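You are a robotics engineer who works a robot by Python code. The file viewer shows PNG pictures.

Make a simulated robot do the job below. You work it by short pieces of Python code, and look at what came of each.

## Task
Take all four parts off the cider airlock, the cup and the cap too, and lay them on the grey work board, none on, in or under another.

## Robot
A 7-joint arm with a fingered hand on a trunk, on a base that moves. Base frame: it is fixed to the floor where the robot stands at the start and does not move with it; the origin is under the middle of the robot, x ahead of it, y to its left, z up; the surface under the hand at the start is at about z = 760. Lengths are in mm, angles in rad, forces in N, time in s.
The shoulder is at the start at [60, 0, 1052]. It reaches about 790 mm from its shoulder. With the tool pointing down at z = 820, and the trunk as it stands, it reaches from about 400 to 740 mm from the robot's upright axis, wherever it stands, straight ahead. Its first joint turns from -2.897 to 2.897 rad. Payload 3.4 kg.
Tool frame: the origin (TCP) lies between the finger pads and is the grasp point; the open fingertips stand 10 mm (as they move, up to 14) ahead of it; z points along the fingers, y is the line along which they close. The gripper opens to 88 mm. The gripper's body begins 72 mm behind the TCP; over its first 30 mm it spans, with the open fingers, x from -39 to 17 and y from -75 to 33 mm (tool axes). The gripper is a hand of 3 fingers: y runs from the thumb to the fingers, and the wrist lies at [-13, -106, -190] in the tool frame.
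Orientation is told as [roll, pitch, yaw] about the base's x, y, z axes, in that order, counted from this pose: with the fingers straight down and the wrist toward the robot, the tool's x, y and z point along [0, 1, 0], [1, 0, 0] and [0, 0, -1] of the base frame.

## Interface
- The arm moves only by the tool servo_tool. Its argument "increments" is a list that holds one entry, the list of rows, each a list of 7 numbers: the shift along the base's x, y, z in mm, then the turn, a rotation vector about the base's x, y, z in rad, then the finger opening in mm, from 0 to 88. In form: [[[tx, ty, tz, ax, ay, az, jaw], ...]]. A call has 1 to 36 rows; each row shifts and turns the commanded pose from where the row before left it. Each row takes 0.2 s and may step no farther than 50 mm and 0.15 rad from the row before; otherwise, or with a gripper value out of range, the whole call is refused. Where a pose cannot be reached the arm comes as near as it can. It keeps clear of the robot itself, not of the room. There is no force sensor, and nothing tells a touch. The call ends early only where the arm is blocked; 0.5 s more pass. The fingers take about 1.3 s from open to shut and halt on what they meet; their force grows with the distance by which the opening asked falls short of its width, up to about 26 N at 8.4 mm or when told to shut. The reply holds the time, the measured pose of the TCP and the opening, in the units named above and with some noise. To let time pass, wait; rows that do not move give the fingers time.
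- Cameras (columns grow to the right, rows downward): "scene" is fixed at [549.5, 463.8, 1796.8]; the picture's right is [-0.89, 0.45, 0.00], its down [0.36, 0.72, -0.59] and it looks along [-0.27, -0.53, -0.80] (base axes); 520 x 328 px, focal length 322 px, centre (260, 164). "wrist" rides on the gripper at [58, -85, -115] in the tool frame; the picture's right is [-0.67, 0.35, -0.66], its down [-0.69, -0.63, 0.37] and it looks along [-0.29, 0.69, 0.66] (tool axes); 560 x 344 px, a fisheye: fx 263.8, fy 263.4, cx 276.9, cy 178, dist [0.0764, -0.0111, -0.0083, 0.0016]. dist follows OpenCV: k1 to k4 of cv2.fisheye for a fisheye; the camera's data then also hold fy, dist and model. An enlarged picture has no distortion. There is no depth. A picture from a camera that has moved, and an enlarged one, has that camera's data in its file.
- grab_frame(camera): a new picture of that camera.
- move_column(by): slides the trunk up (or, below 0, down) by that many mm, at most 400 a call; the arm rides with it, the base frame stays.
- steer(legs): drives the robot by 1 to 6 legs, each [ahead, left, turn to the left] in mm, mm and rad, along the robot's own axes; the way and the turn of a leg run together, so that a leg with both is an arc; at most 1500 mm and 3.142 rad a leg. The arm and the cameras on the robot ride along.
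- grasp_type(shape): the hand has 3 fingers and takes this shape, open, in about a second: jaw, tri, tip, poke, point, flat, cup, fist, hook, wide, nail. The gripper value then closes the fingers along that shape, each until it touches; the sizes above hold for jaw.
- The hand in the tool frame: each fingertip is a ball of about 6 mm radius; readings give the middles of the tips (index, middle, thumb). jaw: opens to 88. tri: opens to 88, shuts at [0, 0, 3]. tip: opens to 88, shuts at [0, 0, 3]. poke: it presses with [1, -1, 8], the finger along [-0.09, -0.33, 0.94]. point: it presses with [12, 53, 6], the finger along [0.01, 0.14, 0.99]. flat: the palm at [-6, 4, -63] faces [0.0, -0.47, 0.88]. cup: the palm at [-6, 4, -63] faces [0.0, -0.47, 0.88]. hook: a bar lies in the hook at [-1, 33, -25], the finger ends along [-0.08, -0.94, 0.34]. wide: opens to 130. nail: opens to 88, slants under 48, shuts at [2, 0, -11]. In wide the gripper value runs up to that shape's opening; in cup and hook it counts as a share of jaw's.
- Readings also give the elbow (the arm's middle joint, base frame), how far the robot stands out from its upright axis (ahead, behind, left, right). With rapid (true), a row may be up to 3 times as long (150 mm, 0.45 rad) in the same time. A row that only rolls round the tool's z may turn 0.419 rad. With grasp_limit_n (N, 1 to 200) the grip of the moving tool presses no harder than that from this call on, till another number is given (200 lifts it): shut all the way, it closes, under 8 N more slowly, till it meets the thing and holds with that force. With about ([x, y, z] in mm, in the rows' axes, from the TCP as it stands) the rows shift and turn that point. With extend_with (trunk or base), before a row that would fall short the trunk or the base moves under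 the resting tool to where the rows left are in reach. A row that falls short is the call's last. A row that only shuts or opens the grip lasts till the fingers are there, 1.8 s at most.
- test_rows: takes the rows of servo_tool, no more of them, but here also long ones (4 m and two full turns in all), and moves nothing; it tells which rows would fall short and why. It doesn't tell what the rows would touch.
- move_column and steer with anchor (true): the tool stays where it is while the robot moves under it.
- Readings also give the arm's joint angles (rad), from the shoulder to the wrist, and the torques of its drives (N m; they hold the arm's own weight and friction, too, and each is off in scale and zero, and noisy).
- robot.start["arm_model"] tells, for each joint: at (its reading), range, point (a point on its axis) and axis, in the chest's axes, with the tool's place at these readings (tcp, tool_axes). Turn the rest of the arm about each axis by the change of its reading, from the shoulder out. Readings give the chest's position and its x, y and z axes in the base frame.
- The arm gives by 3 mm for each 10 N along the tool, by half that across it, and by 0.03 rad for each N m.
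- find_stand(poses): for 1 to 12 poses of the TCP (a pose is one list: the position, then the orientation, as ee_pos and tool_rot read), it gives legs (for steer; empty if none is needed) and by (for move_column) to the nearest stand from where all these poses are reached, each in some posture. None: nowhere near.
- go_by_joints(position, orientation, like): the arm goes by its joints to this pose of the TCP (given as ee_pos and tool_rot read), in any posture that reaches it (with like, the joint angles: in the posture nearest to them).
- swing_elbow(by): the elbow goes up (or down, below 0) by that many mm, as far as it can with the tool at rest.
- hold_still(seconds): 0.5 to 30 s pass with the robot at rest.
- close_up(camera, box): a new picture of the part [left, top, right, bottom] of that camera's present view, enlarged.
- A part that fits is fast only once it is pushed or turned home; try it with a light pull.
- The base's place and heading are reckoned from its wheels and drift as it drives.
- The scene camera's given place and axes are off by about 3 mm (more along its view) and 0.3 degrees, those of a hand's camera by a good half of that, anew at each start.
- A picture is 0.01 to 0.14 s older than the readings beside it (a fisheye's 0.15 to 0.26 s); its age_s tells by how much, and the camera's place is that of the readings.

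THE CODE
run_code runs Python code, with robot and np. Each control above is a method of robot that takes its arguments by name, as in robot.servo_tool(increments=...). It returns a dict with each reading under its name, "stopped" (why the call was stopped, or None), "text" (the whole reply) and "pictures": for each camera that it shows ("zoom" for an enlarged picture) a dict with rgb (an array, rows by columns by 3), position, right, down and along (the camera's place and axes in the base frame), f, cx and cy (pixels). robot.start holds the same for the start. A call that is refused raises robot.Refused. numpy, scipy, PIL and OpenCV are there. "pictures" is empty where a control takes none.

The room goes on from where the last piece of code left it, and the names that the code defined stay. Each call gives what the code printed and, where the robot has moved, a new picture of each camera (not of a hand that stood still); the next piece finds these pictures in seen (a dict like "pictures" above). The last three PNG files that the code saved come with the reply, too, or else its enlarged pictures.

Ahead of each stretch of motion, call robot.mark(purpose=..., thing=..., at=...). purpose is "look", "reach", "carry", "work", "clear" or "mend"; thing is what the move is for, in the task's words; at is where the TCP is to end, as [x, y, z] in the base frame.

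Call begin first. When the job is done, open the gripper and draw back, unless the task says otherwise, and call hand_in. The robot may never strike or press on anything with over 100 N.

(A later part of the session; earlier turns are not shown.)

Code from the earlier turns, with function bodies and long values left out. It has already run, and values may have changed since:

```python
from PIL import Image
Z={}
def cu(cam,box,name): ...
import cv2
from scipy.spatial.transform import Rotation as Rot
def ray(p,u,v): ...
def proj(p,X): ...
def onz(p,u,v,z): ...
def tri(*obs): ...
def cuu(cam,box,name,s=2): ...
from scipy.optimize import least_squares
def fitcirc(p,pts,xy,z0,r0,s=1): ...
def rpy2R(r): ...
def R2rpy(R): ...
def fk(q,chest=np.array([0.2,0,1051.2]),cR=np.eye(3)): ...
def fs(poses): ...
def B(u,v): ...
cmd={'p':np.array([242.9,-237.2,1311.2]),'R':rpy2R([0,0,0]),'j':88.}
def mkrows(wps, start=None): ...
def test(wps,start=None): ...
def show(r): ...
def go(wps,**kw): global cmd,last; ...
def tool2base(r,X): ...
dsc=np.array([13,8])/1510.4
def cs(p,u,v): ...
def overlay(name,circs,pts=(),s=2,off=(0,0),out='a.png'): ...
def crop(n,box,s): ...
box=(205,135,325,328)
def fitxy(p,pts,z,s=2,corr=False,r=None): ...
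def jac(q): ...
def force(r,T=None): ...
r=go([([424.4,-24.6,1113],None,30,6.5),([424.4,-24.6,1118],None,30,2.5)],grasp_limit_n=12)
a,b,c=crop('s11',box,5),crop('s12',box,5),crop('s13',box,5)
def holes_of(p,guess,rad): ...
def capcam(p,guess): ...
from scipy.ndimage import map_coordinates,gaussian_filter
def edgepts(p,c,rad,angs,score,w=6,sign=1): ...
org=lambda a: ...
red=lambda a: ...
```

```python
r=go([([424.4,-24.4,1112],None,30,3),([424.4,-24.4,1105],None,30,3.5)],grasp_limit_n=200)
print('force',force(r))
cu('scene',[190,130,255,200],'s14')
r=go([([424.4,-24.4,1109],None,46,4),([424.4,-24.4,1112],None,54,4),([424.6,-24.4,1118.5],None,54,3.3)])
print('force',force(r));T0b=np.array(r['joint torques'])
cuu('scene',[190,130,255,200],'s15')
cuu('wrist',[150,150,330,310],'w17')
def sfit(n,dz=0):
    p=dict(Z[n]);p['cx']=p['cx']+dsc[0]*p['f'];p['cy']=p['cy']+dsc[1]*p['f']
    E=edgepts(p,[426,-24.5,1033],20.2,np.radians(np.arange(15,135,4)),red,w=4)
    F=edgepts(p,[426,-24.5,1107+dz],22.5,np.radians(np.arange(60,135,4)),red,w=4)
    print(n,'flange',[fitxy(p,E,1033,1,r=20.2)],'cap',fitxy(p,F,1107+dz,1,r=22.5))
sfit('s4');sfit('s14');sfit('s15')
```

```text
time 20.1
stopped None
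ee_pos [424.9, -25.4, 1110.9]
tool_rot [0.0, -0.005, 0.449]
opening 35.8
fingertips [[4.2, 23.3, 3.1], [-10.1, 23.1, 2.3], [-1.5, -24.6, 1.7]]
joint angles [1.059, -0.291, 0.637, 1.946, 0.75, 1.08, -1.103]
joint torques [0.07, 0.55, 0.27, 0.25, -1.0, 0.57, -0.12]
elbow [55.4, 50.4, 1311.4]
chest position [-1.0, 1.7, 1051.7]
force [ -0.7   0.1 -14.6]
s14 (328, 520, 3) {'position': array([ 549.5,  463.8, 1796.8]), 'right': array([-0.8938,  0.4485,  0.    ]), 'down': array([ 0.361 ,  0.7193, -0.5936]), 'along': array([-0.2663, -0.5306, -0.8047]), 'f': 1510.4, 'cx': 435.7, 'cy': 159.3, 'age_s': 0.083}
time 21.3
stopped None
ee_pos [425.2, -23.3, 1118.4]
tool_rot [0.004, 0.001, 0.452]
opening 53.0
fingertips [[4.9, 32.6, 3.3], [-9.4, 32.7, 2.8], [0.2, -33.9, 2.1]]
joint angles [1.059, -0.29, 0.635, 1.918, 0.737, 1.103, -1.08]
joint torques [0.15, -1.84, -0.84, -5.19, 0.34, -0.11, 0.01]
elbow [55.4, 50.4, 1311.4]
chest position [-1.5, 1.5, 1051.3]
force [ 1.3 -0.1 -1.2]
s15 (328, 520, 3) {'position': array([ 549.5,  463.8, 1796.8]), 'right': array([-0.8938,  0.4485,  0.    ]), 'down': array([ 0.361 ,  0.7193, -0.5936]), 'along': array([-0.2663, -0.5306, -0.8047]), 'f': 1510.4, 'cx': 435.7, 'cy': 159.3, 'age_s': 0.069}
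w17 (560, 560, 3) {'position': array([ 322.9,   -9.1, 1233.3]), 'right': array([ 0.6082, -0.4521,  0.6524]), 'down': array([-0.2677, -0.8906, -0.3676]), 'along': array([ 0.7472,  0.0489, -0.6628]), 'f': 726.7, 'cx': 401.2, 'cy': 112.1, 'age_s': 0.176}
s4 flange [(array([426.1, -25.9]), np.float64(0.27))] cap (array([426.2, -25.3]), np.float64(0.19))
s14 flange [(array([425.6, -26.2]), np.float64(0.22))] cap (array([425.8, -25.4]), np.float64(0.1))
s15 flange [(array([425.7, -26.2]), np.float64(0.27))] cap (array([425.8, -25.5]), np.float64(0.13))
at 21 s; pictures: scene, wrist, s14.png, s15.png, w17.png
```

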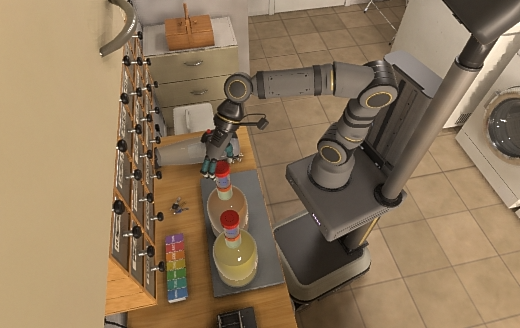

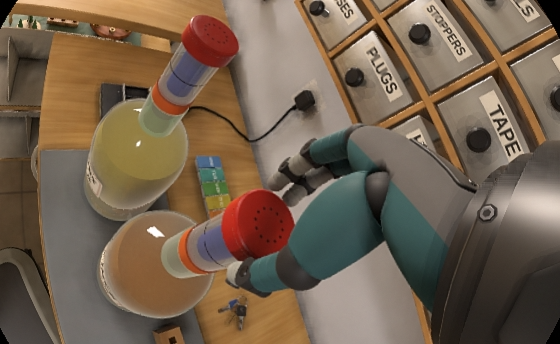

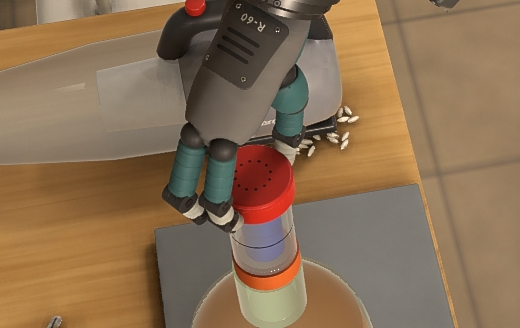

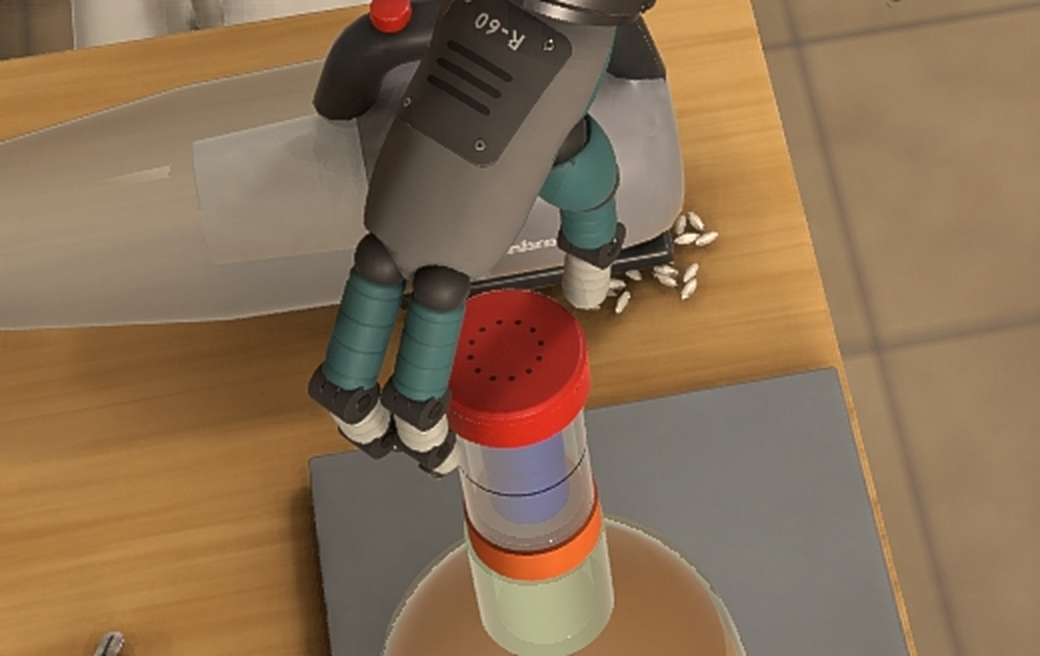

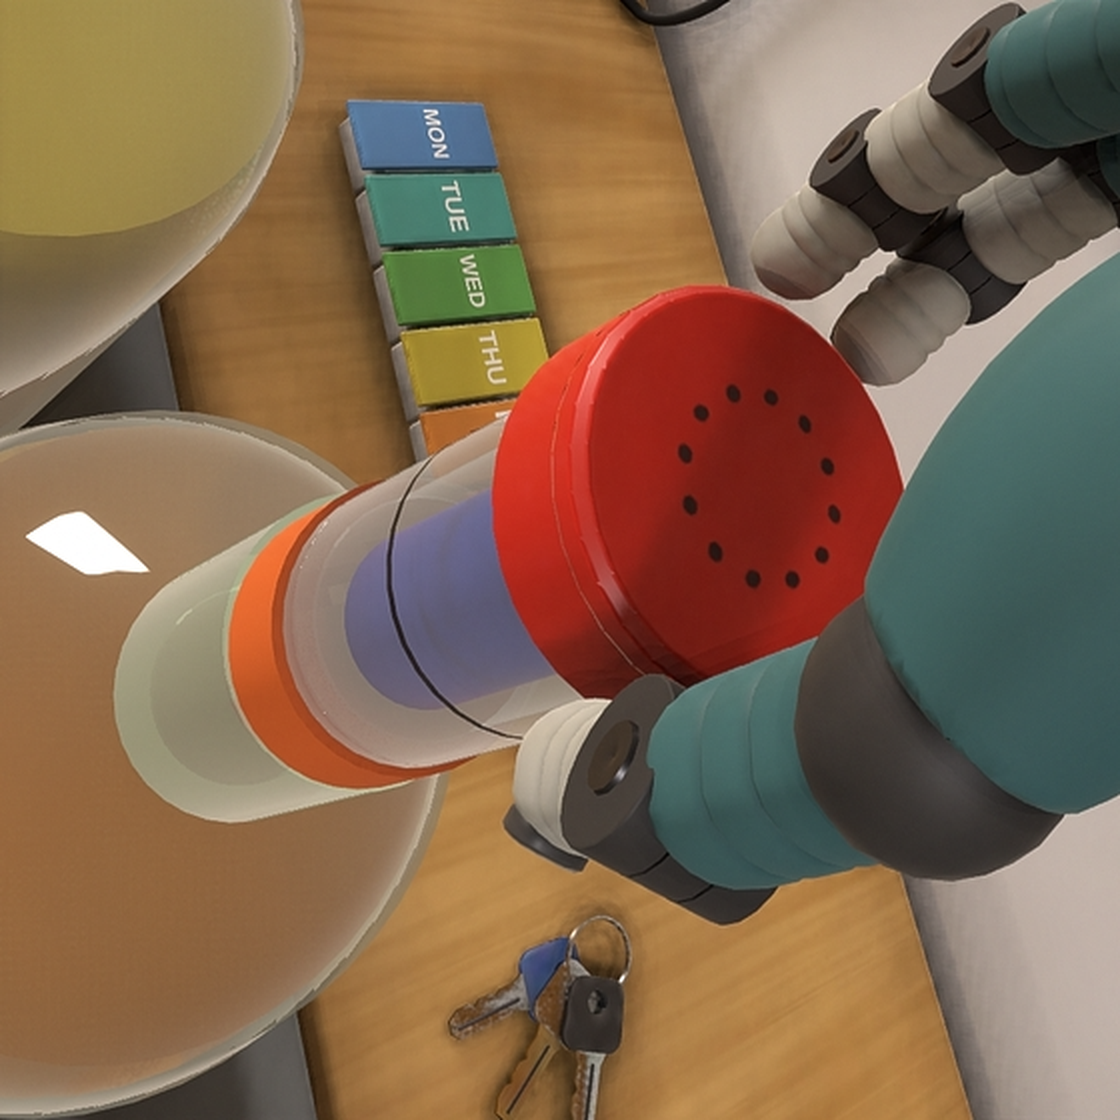

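```python
def capfit(n,dz):
    p=dict(Z[n]);p['cx']=p['cx']+dsc[0]*p['f'];p['cy']=p['cy']+dsc[1]*p['f']
    F=edgepts(p,[426,-24.5,1107+dz],22.5,np.radians(np.arange(60,135,4)),red,w=4);return fitxy(p,F,1107+dz,1,r=22.5)
print(capfit('s10',10.6))
robot.mark(purpose='work',thing='cap of the cider airlock',at=[424,-24.7,1124])
r=go([([423.5,-24.7,1118.5],None,48),(None,None,30),(None,None,30)],grasp_limit_n=6)
Tz=np.array(r['joint torques'])
cu('scene',[190,130,255,200],'s16');sfit('s16')
for i,z in enumerate((1120,1121.5)):
    r=robot.servo_tool(increments=[mkrows([([423.5,-24.7,z],None,30)])[0]]);cmd['p']=np.array([423.5,-24.7,z]);last=r
    print(z,r['ee_pos'],r['opening'],r['joint torques'],'force',force(r,Tz))
    cu('scene',[190,130,255,200],'s17_%d'%i);sfit('s17_%d'%i)
a,b,c=crop('s16',box,5),crop('s17_0',box,5),crop('s17_1',box,5)
Image.fromarray(np.hstack([a,b,c])).save('a.png')
```

```text
(array([425.6, -26.3]), np.float64(0.09))
time 22.7
stopped None
ee_pos [422.6, -24.8, 1117.8]
tool_rot [0.004, 0.001, 0.452]
opening 39.7
fingertips [[5.7, 24.8, 2.8], [-8.5, 25.2, 3.6], [0.7, -26.8, 2.2]]
joint angles [1.058, -0.293, 0.63, 1.923, 0.738, 1.107, -1.086]
joint torques [0.06, -2.24, -1.02, -5.19, 0.48, -0.21, -0.01]
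elbow [55.4, 50.4, 1311.4]
chest position [-1.4, 1.4, 1051.3]
s16 (328, 520, 3) {'position': array([ 549.5,  463.8, 1796.8]), 'right': array([-0.8938,  0.4485,  0.    ]), 'down': array([ 0.361 ,  0.7193, -0.5936]), 'along': array([-0.2663, -0.5306, -0.8047]), 'f': 1510.4, 'cx': 435.7, 'cy': 159.3, 'age_s': 0.071}
s16 flange [(array([426.4, -25.5]), np.float64(0.66))] cap (array([425.2, -25.3]), np.float64(0.17))
1120 [424.0, -24.7, 1119.7] 38.3 [-0.13, -2.0, -0.99, -5.06, 0.5, -0.26, 0.03] force [ 0.7  0.1 -0.7]
s17_0 (328, 520, 3) {'position': array([ 549.5,  463.8, 1796.8]), 'right': array([-0.8938,  0.4485,  0.    ]), 'down': array([ 0.361 ,  0.7193, -0.5936]), 'along': array([-0.2663, -0.5306, -0.8047]), 'f': 1510.4, 'cx': 435.7, 'cy': 159.3, 'age_s': 0.089}
s17_0 flange [(array([425.7, -26.3]), np.float64(0.49))] cap (array([424.6, -26.9]), np.float64(0.14))
1121.5 [424.3, -24.8, 1120.4] 38.3 [0.06, -2.32, -1.18, -5.55, 0.47, -0.13, 0.04] force [-0.3 -0.1  0.9]
s17_1 (328, 520, 3) {'position': array([ 549.5,  463.8, 1796.8]), 'right': array([-0.8938,  0.4485,  0.    ]), 'down': array([ 0.361 ,  0.7193, -0.5936]), 'along': array([-0.2663, -0.5306, -0.8047]), 'f': 1510.4, 'cx': 435.7, 'cy': 159.3, 'age_s': 0.09}
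s17_1 flange [(array([426. , -27.1]), np.float64(0.2))] cap (array([425. , -27.2]), np.float64(0.17))
at 24 s; pictures: scene, wrist, s17_0.png, s17_1.png, a.png
```

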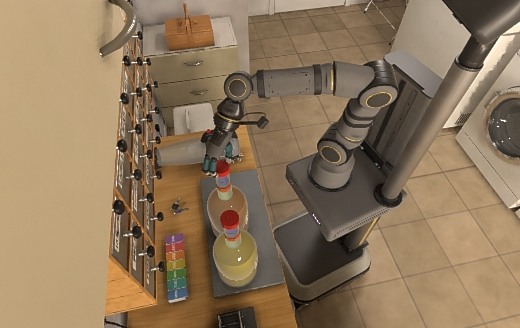

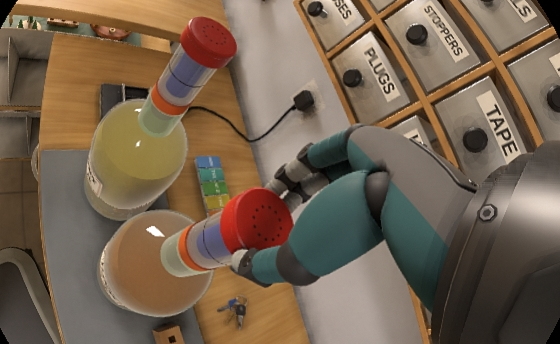

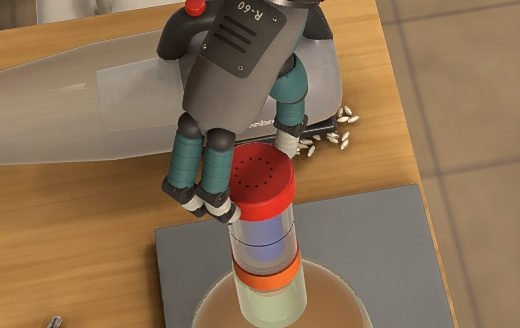

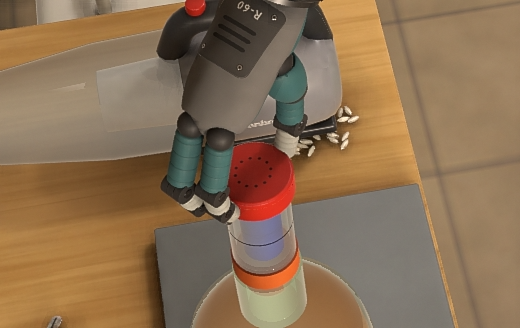

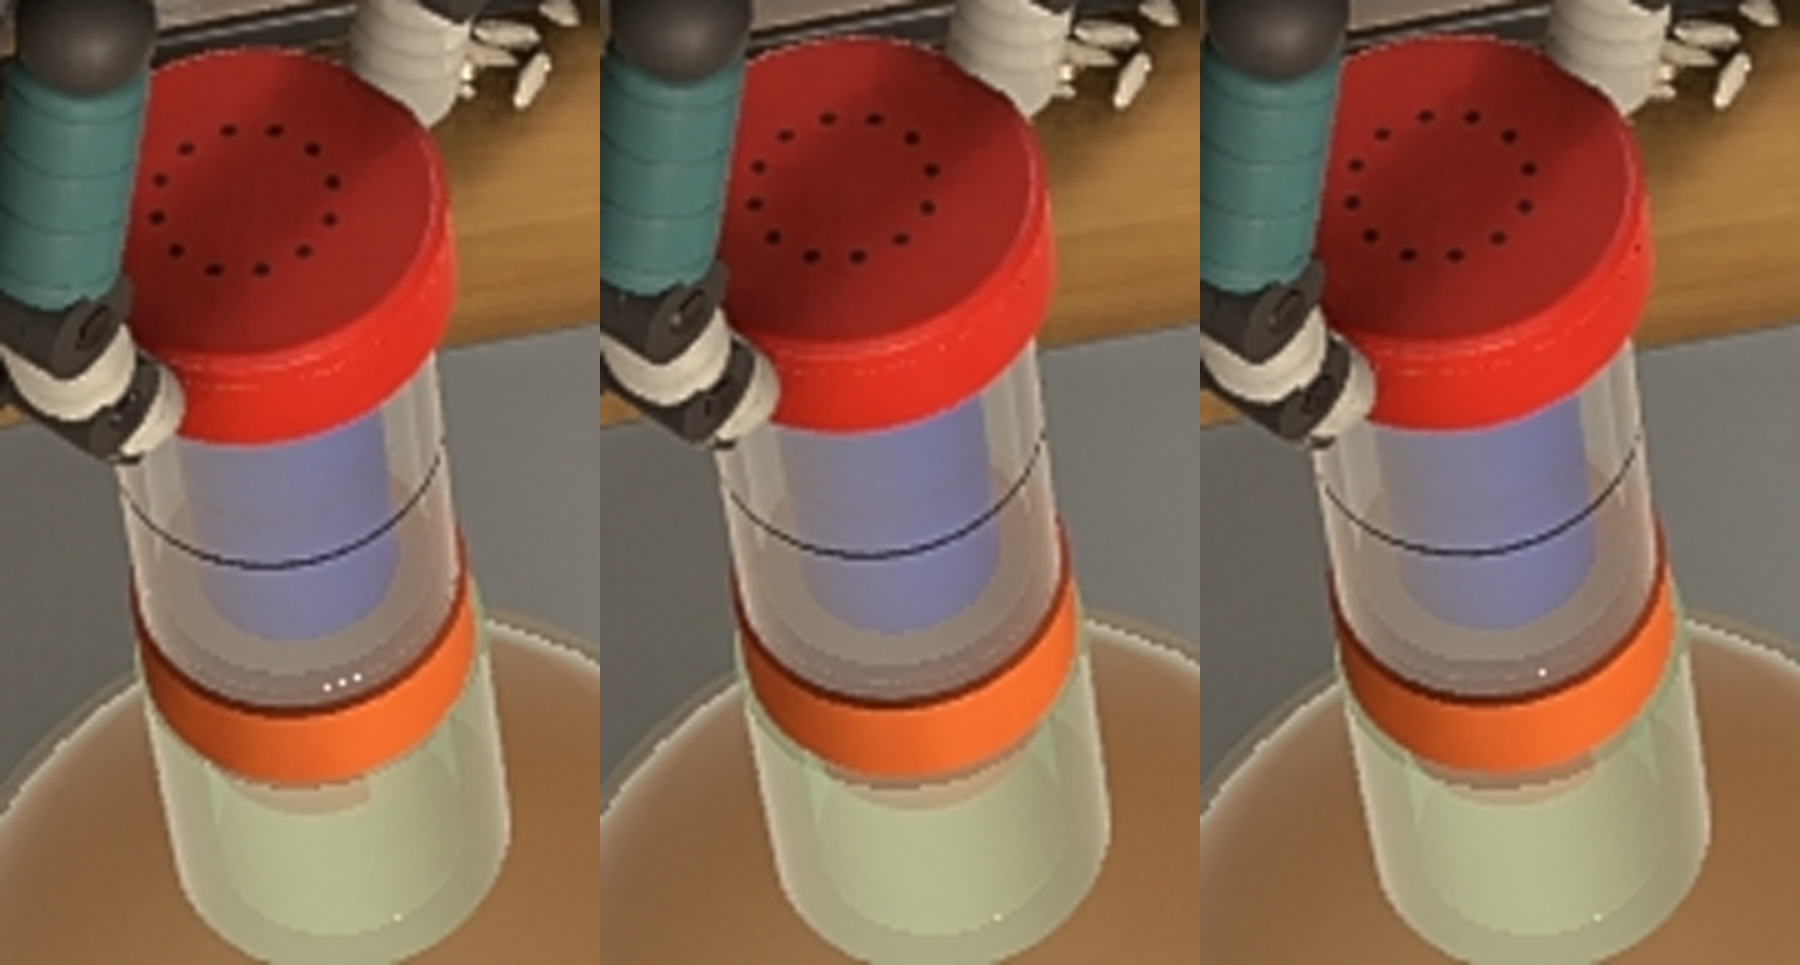

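```python
def bottle_shift(n,ref='s15'):
    out=[]
    for m in(ref,n):
        p=dict(Z[m]);p['cx']=p['cx']+dsc[0]*p['f'];p['cy']=p['cy']+dsc[1]*p['f']
        N=edgepts(p,[426,-24.5,989],21.2,np.radians(np.r_[np.arange(-5,40,3),np.arange(120,165,3)]),lambda a:-red(a),w=4)
        P=np.array([onz(p,*e,989)[:2] for e in N])
        out.append(least_squares(lambda a:np.linalg.norm(P-a,axis=1)-21.2,[426,-24],loss='soft_l1',f_scale=0.2).x)
    return (out[1]-out[0]).round(2)
print(bottle_shift('s17_1'),bottle_shift('s4'))
Rg=cmd['R'].copy();P0=np.array([423.8,-24.6,1118.3]);d=-Rg[:,1];d[2]=0;d/=np.linalg.norm(d)
axis=np.cross([0,0,1],d)
Q=np.array([424.5,-24.6,1026])+20*d
def tiltpose(th,pull=0,lat=0):
    Rt=Rot.from_rotvec(axis*th).as_matrix()
    return Q+Rt@(P0-Q+np.array([0,0,pull]))+lat*d,Rt@Rg
robot.mark(purpose='work',thing='cap of the cider airlock',at=[float(x) for x in tiltpose(0.12)[0]])
cnt=[20]
def step(wps,**kw):
    global cmd,last
    rows,end=mkrows(wps);r=robot.servo_tool(increments=[rows],**kw);cmd=end;last=r
    cnt[0]+=1;n='s%d'%cnt[0]
    Z[n]=robot.close_up(camera='scene',box=[190,130,255,200])['pictures']['zoom']
    print(n,r['stopped'],'cmd',cmd['p'].round(1),'ee',r['ee_pos'],r['tool_rot'],'open',r['opening'],'T',r['joint torques'],'F',force(r,Tz),'bottle',bottle_shift(n))
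    return n
n1=step([(P0,Rg,30,3),(*tiltpose(0.05),30,3),(*tiltpose(0.10),30,3)],grasp_limit_n=12)
Image.fromarray(cv2.resize(Z[n1]['rgb'],None,fx=2,fy=2,interpolation=cv2.INTER_CUBIC)).save('a.png')
cuu('wrist',[150,150,330,310],'w18')
```

```text
[-0.  0.] [0.   0.01]
s21 None cmd [ 415.4  -28.7 1119.8] ee [415.7, -28.7, 1119.3] [-0.003, -0.103, 0.45] open 36.6 T [-0.23, -2.57, -1.34, -5.1, 0.66, -0.21, -0.03] F [-1.1  0.2  0.8] bottle [-0.01 -0.  ]
w18 (560, 560, 3) {'position': array([ 304. ,  -17.4, 1227.2]), 'right': array([ 0.5443, -0.4791,  0.6887]), 'down': array([-0.2314, -0.8748, -0.4257]), 'along': array([ 0.8064,  0.0722, -0.5869]), 'f': 726.7, 'cx': 401.2, 'cy': 112.1, 'age_s': 0.184}
at 26 s; pictures: scene, wrist, a.png, w18.png
```

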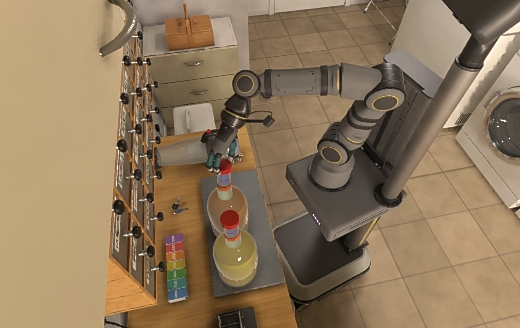

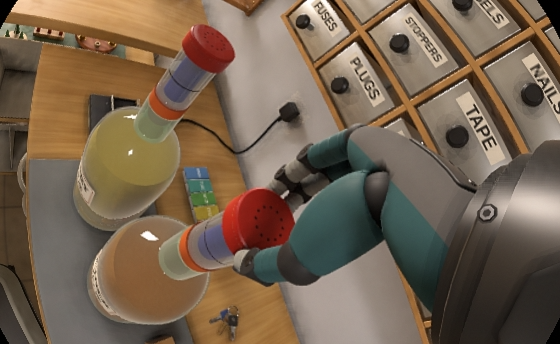

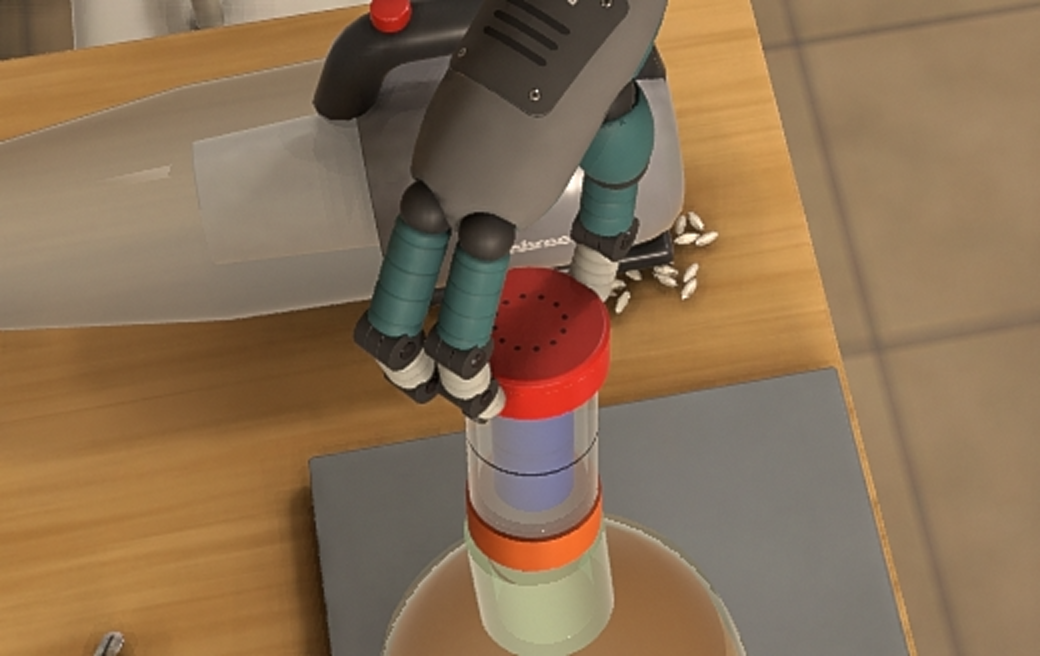

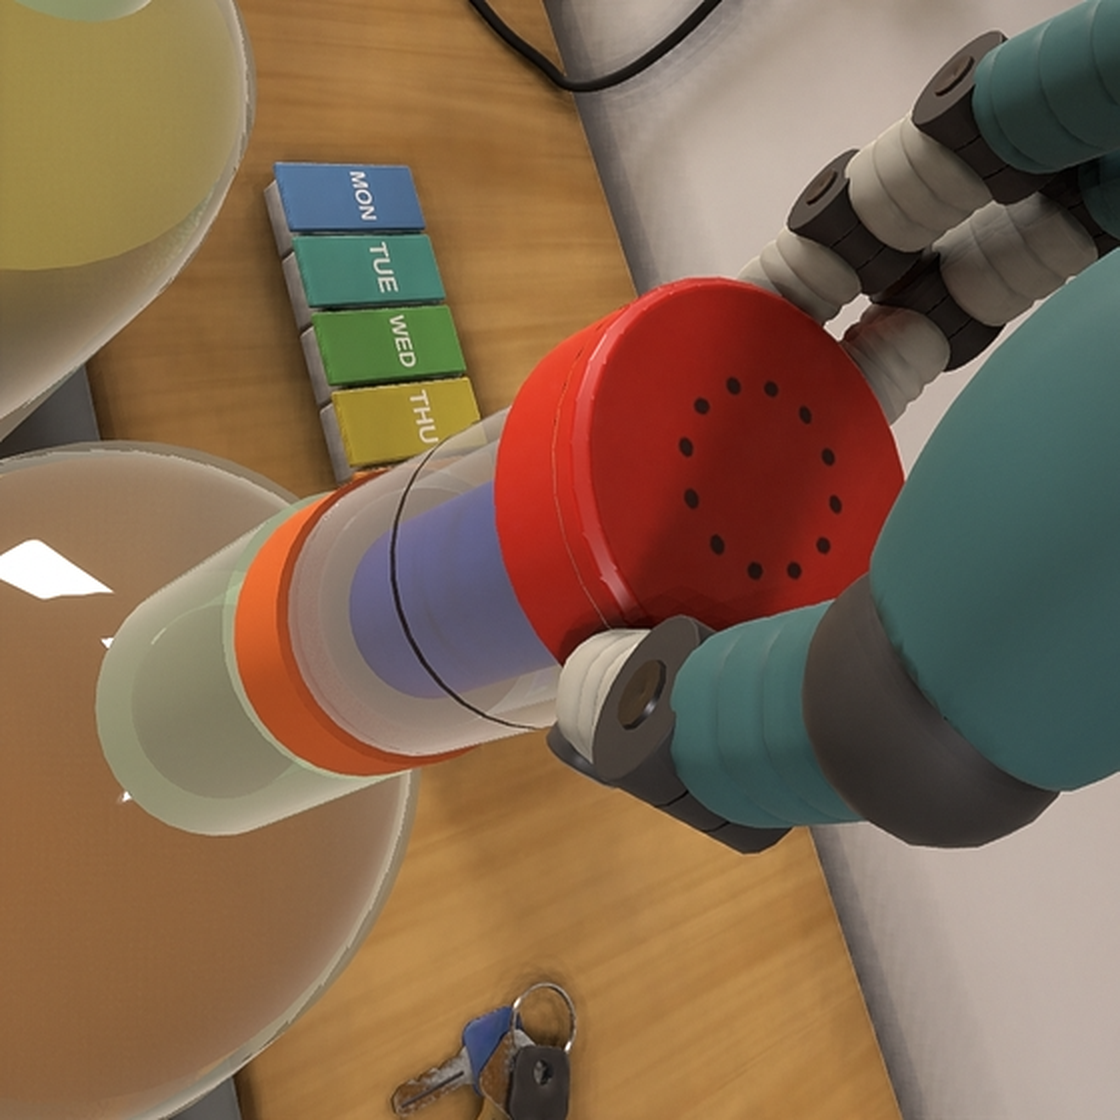

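```python
def sheet(ns,box=(195,110,345,328),s=4):
    Image.fromarray(np.hstack([crop(n,box,s) for n in ns])).save('a.png')
n2=step([(*tiltpose(0.14),30,2)])
sheet(['s15',n1,n2])
```

```text
s22 None cmd [ 412.   -30.3 1120.1] ee [413.2, -31.5, 1120.1] [-0.003, -0.135, 0.451] open 36.6 T [-0.41, -2.56, -1.46, -5.03, 0.7, -0.09, -0.05] F [-1.7  0.4  1. ] bottle [0.   0.02]
at 26 s; pictures: scene, wrist, a.png
```

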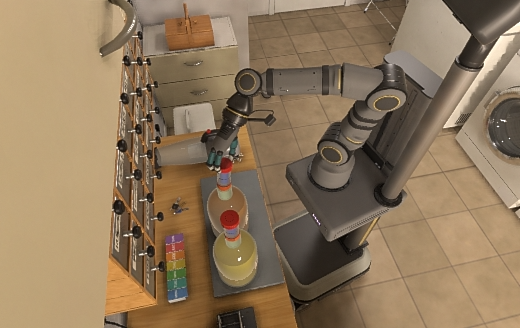

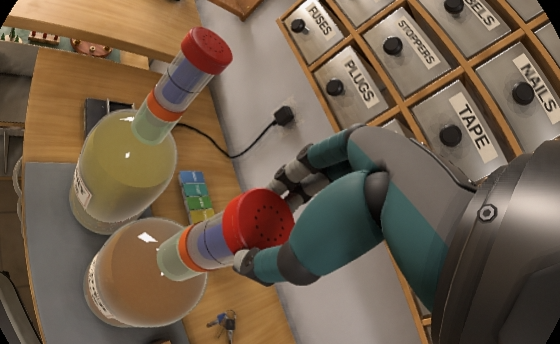

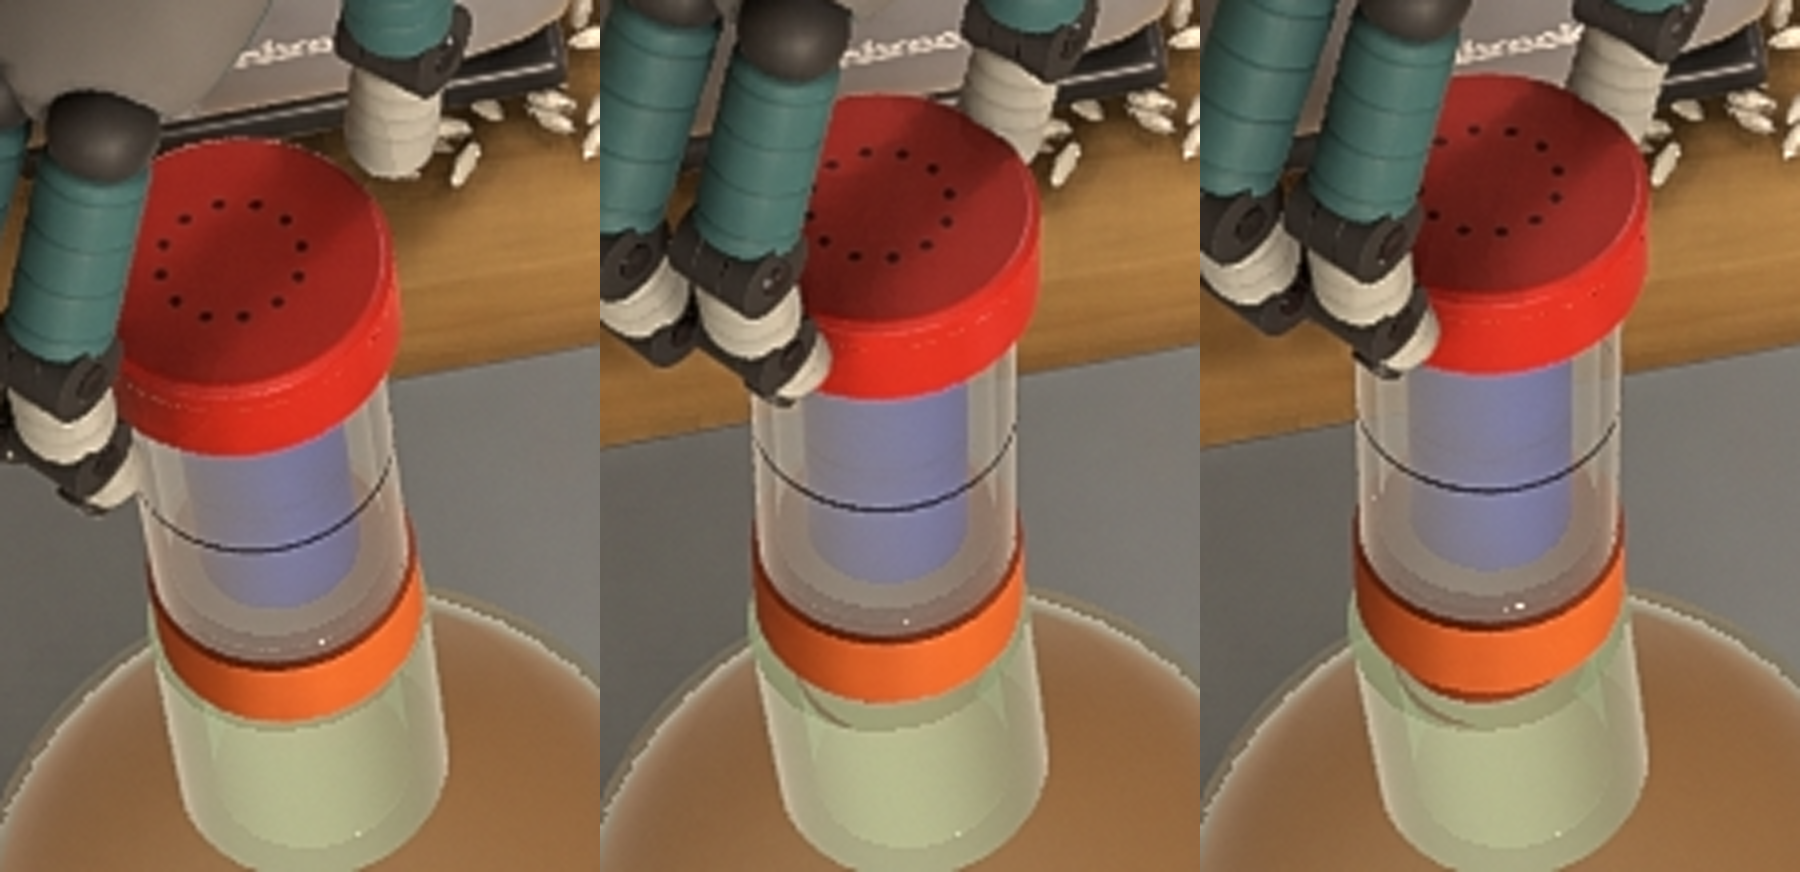

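```python
def scal(n):
    p=dict(Z[n]);p['cx']=p['cx']+dsc[0]*p['f'];p['cy']=p['cy']+dsc[1]*p['f'];return p
def frame(a):
    a=np.array(a,float);a/=np.linalg.norm(a);e1=np.cross([0,1,0],a);e1/=np.linalg.norm(e1);return e1,np.cross(a,e1),a
def circ(c,a,rad,angs):
    e1,e2,a=frame(a);return np.array(c)+rad*(np.outer(np.cos(angs),e1)+np.outer(np.sin(angs),e2))
def edge3(p,c,a,rad,angs,score,w):
    im=gaussian_filter(score(p['rgb'].astype(float)),0.6);out=[]
    U=proj(p,circ(c,a,rad,angs));U2=proj(p,circ(c,a,rad,angs+.01));uc=proj(p,c)[0]
    for u0,u2 in zip(U,U2):
        t=u2-u0;n=np.array([t[1],-t[0]]);n/=np.linalg.norm(n)
        if n@(u0-uc)<0:n=-n
        s=np.arange(-w,w+.01,0.1);v=map_coordinates(im,[u0[1]+s*n[1],u0[0]+s*n[0]],order=3)
        out.append(u0+s[np.argmax(-np.gradient(v))]*n)
    return np.array(out)
def res_circle(p,E,c,a,rad):
    o=[]
    for e in E:
        o_,dd=ray(p,*e);X=o_+dd*((c-o_)@a)/(dd@a);o.append(np.linalg.norm(X-c)-rad)
    return o
def stackfit(sn,wn,c0,a0,cap=True):
    ps,pw=scal(sn),Z[wn];x=np.array([*c0,a0[0]/a0[2],a0[1]/a0[2]],float)
    for it,w in enumerate((7,3)):
        c=x[:3];a=np.array([x[3],x[4],1]);a/=np.linalg.norm(a)
        obs=[(ps,edge3(ps,c,a,20.2,np.radians(np.arange(15,135,6)),red,w*0.7),0,20.2),(pw,edge3(pw,c,a,20.2,np.radians(np.arange(110,235,6)),red,w),0,20.2)]
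        if cap: obs+=[(ps,edge3(ps,c+74*a,a,22.5,np.radians(np.arange(65,135,4)),red,w*0.7),74,22.5),(pw,edge3(pw,c+74*a,a,22.5,np.radians(np.arange(120,185,4)),red,w*1.5),74,22.5)]
        def f(x):
            a=np.array([x[3],x[4],1]);a/=np.linalg.norm(a)
            return np.concatenate([res_circle(p,E,x[:3]+h*a,a,rad) for p,E,h,rad in obs])
        q=least_squares(f,x,loss='soft_l1',f_scale=0.3);x=q.x
    return x.round(3),np.sqrt(np.mean(q.fun**2)).round(2)
cu('wrist',[150,150,330,310],'w19')
print(stackfit('s15','w17',[426,-25,1033],[0,0,1]))
print(stackfit('s21','w18',[425.5,-25,1035],[-.09,-.044,1]))
print(stackfit('s22','w19',[425.5,-25,1036],[-.126,-.06,1]))
```

```text
w19 (560, 560, 3) {'position': array([ 297.4,  -22.3, 1223.9]), 'right': array([ 0.5216, -0.4901,  0.6984]), 'down': array([-0.2167, -0.8679, -0.4471]), 'along': array([ 0.8251,  0.0819, -0.5589]), 'f': 726.7, 'cx': 401.2, 'cy': 112.1, 'age_s': 0.169}
(array([ 4.245020e+02, -2.410900e+01,  1.034653e+03, -1.400000e-02,
       -3.000000e-03]), np.float64(0.68))
(array([ 4.251980e+02, -2.401900e+01,  1.038809e+03, -1.150000e-01,
       -4.000000e-02]), np.float64(0.56))
(array([ 4.249140e+02, -2.496700e+01,  1.037828e+03, -1.370000e-01,
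       -7.700000e-02]), np.float64(0.61))
at 26 s; pictures: w19.png
```

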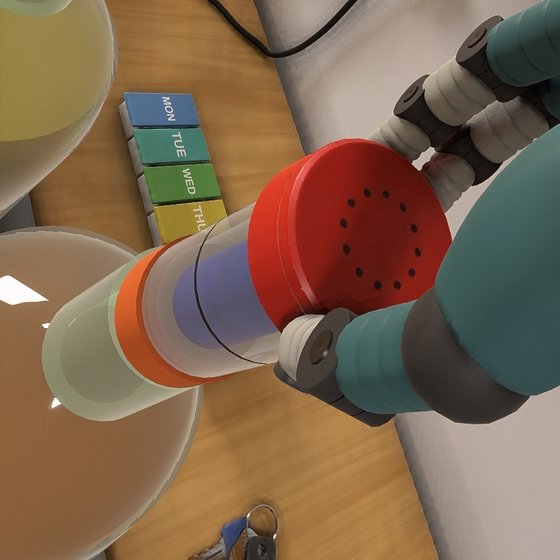

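```python
n3=step([(*tiltpose(0.19,-1.5),30,2)])
cu('wrist',[150,150,330,310],'w20')
print(stackfit(n3,'w20',[425,-25,1038],[-.17,-.085,1]))
sheet([n1,n2,n3])
```

```text
s23 None cmd [ 408.   -32.2 1118.8] ee [409.7, -32.2, 1120.0] [-0.002, -0.185, 0.452] open 36.7 T [0.04, -1.34, -1.26, -4.6, 0.57, -0.11, -0.07] F [ 1.  -0.5 -2.2] bottle [-0.02  0.  ]
w20 (560, 560, 3) {'position': array([ 289.6,  -26.2, 1218.6]), 'right': array([ 0.4898, -0.5067,  0.7094]), 'down': array([-0.1984, -0.8572, -0.4753]), 'along': array([ 0.849 ,  0.0921, -0.5204]), 'f': 726.7, 'cx': 401.2, 'cy': 112.1, 'age_s': 0.187}
(array([ 4.255670e+02, -2.555400e+01,  1.037641e+03, -1.780000e-01,
       -8.300000e-02]), np.float64(0.43))
at 27 s; pictures: scene, wrist, w20.png, a.png
```

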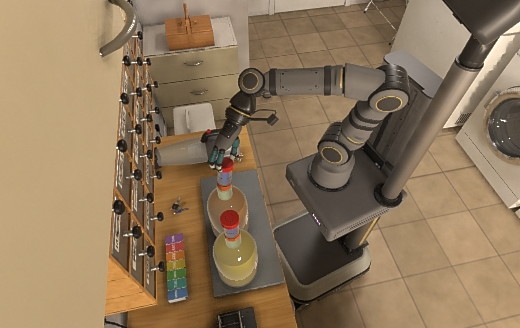

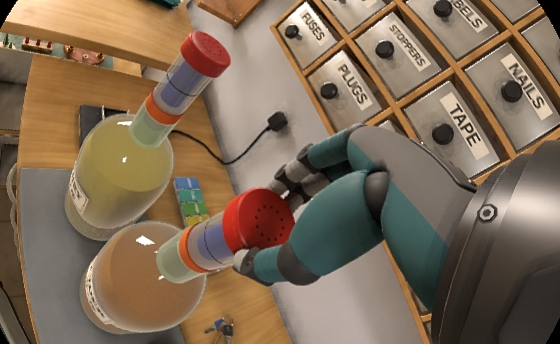

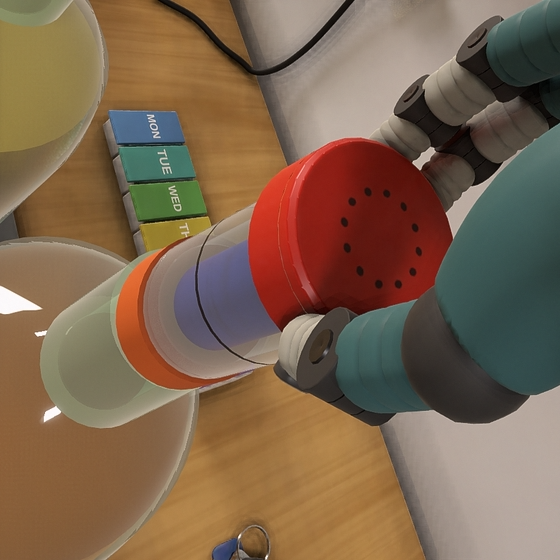

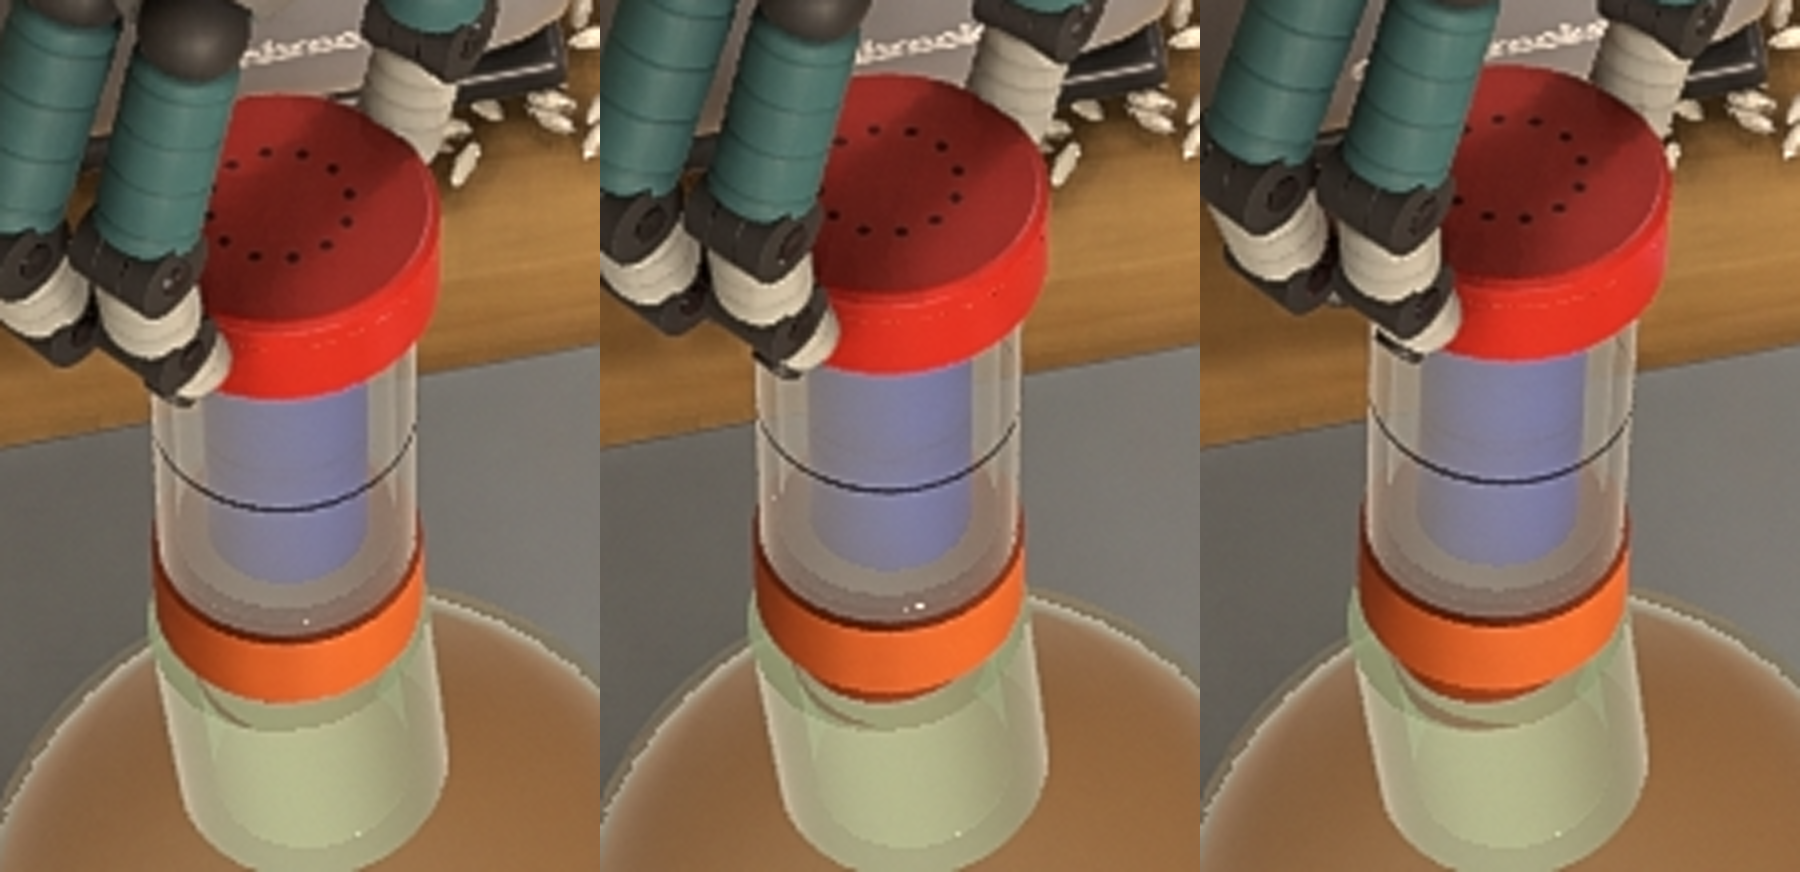

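```python
n4=step([(*tiltpose(0.26,-1.5,1.5),30,2)])
cu('wrist',[150,150,330,310],'w21')
print(stackfit(n4,'w21',[424.5,-26,1039],[-.235,-.115,1]))
sheet([n2,n3,n4])
```

```text
s24 None cmd [ 400.8  -35.7 1118.7] ee [403.4, -35.6, 1119.5] [-0.001, -0.263, 0.445] open 36.0 T [0.16, -2.37, -1.65, -4.35, 0.28, 0.27, -0.09] F [-4.5 -0.3  0.1] bottle [-0.15 -0.07]
w21 (560, 560, 3) {'position': array([ 277.2,  -31.4, 1209.5]), 'right': array([ 0.439 , -0.5318,  0.7243]), 'down': array([-0.1667, -0.8403, -0.516 ]), 'along': array([ 0.8829,  0.1057, -0.4575]), 'f': 726.7, 'cx': 401.2, 'cy': 112.1, 'age_s': 0.172}
(array([ 4.250160e+02, -2.410600e+01,  1.037571e+03, -2.330000e-01,
       -1.440000e-01]), np.float64(0.74))
at 28 s; pictures: scene, wrist, w21.png, a.png
```

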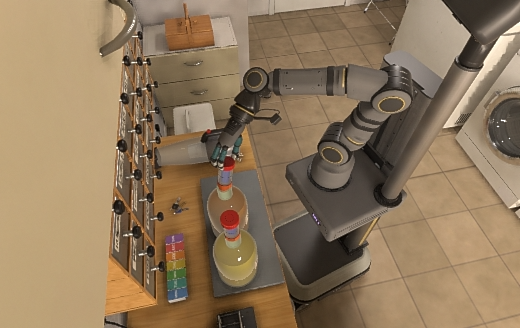

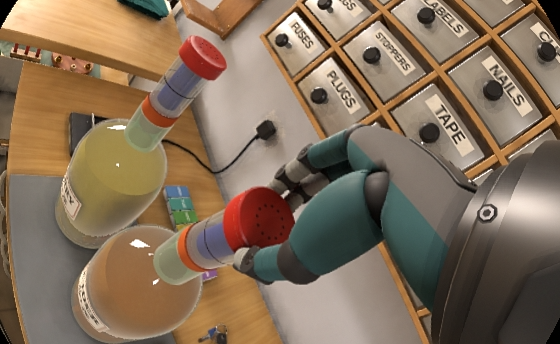

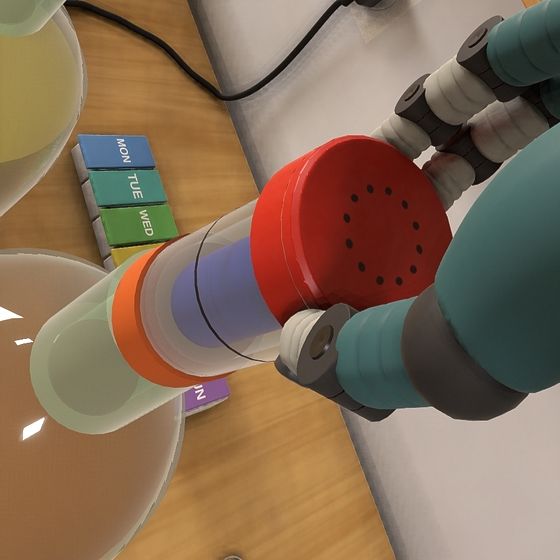

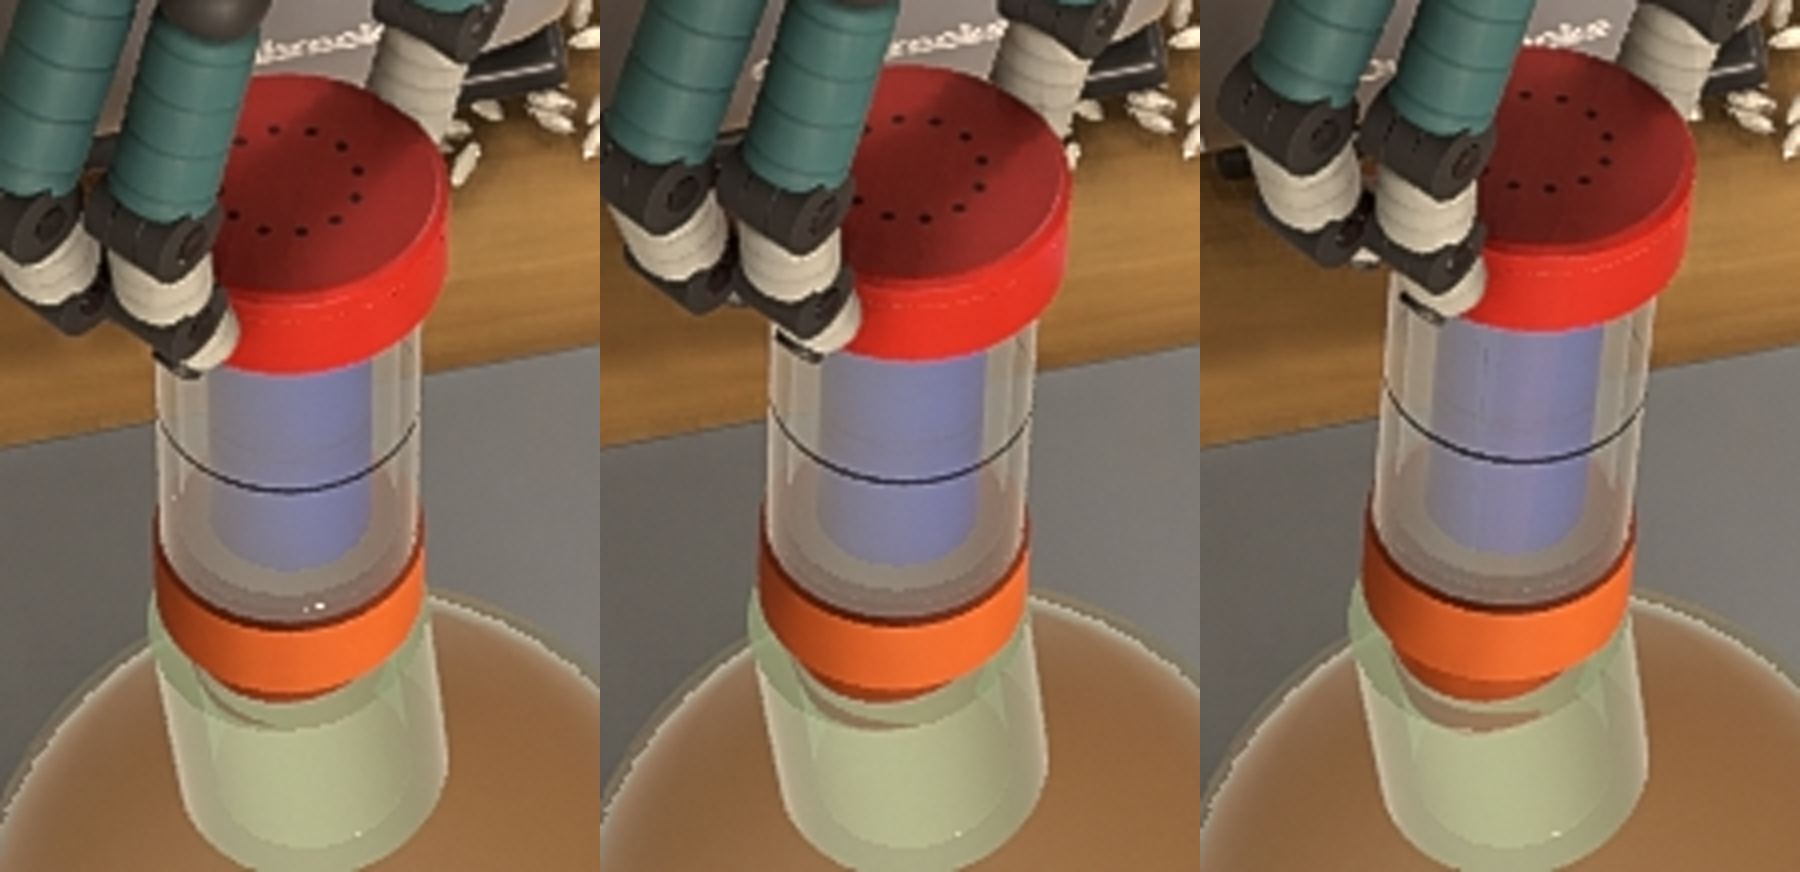

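```python
n5=step([(*tiltpose(0.265,2.0,1.8),30,1.8)])
cu('wrist',[150,150,330,310],'w22')
print(stackfit(n5,'w22',[424.5,-25,1039],[-.235,-.13,1]))
sheet([n3,n4,n5])
```

```text
s25 None cmd [ 399.3  -36.4 1122.1] ee [401.0, -36.1, 1121.1] [-0.001, -0.264, 0.446] open 36.1 T [0.51, -2.28, -1.64, -5.06, 0.24, 0.18, 0.0] F [-3.1 -0.9  0.7] bottle [-0.11 -0.03]
w22 (560, 560, 3) {'position': array([ 273.7,  -34. , 1212. ]), 'right': array([ 0.4408, -0.5323,  0.7227]), 'down': array([-0.1655, -0.8396, -0.5174]), 'along': array([ 0.8821,  0.1085, -0.4583]), 'f': 726.7, 'cx': 401.2, 'cy': 112.1, 'age_s': 0.173}
(array([ 4.24777e+02, -2.53940e+01,  1.03657e+03, -2.64000e-01,
       -1.82000e-01]), np.float64(0.81))
at 29 s; pictures: scene, wrist, w22.png, a.png
```

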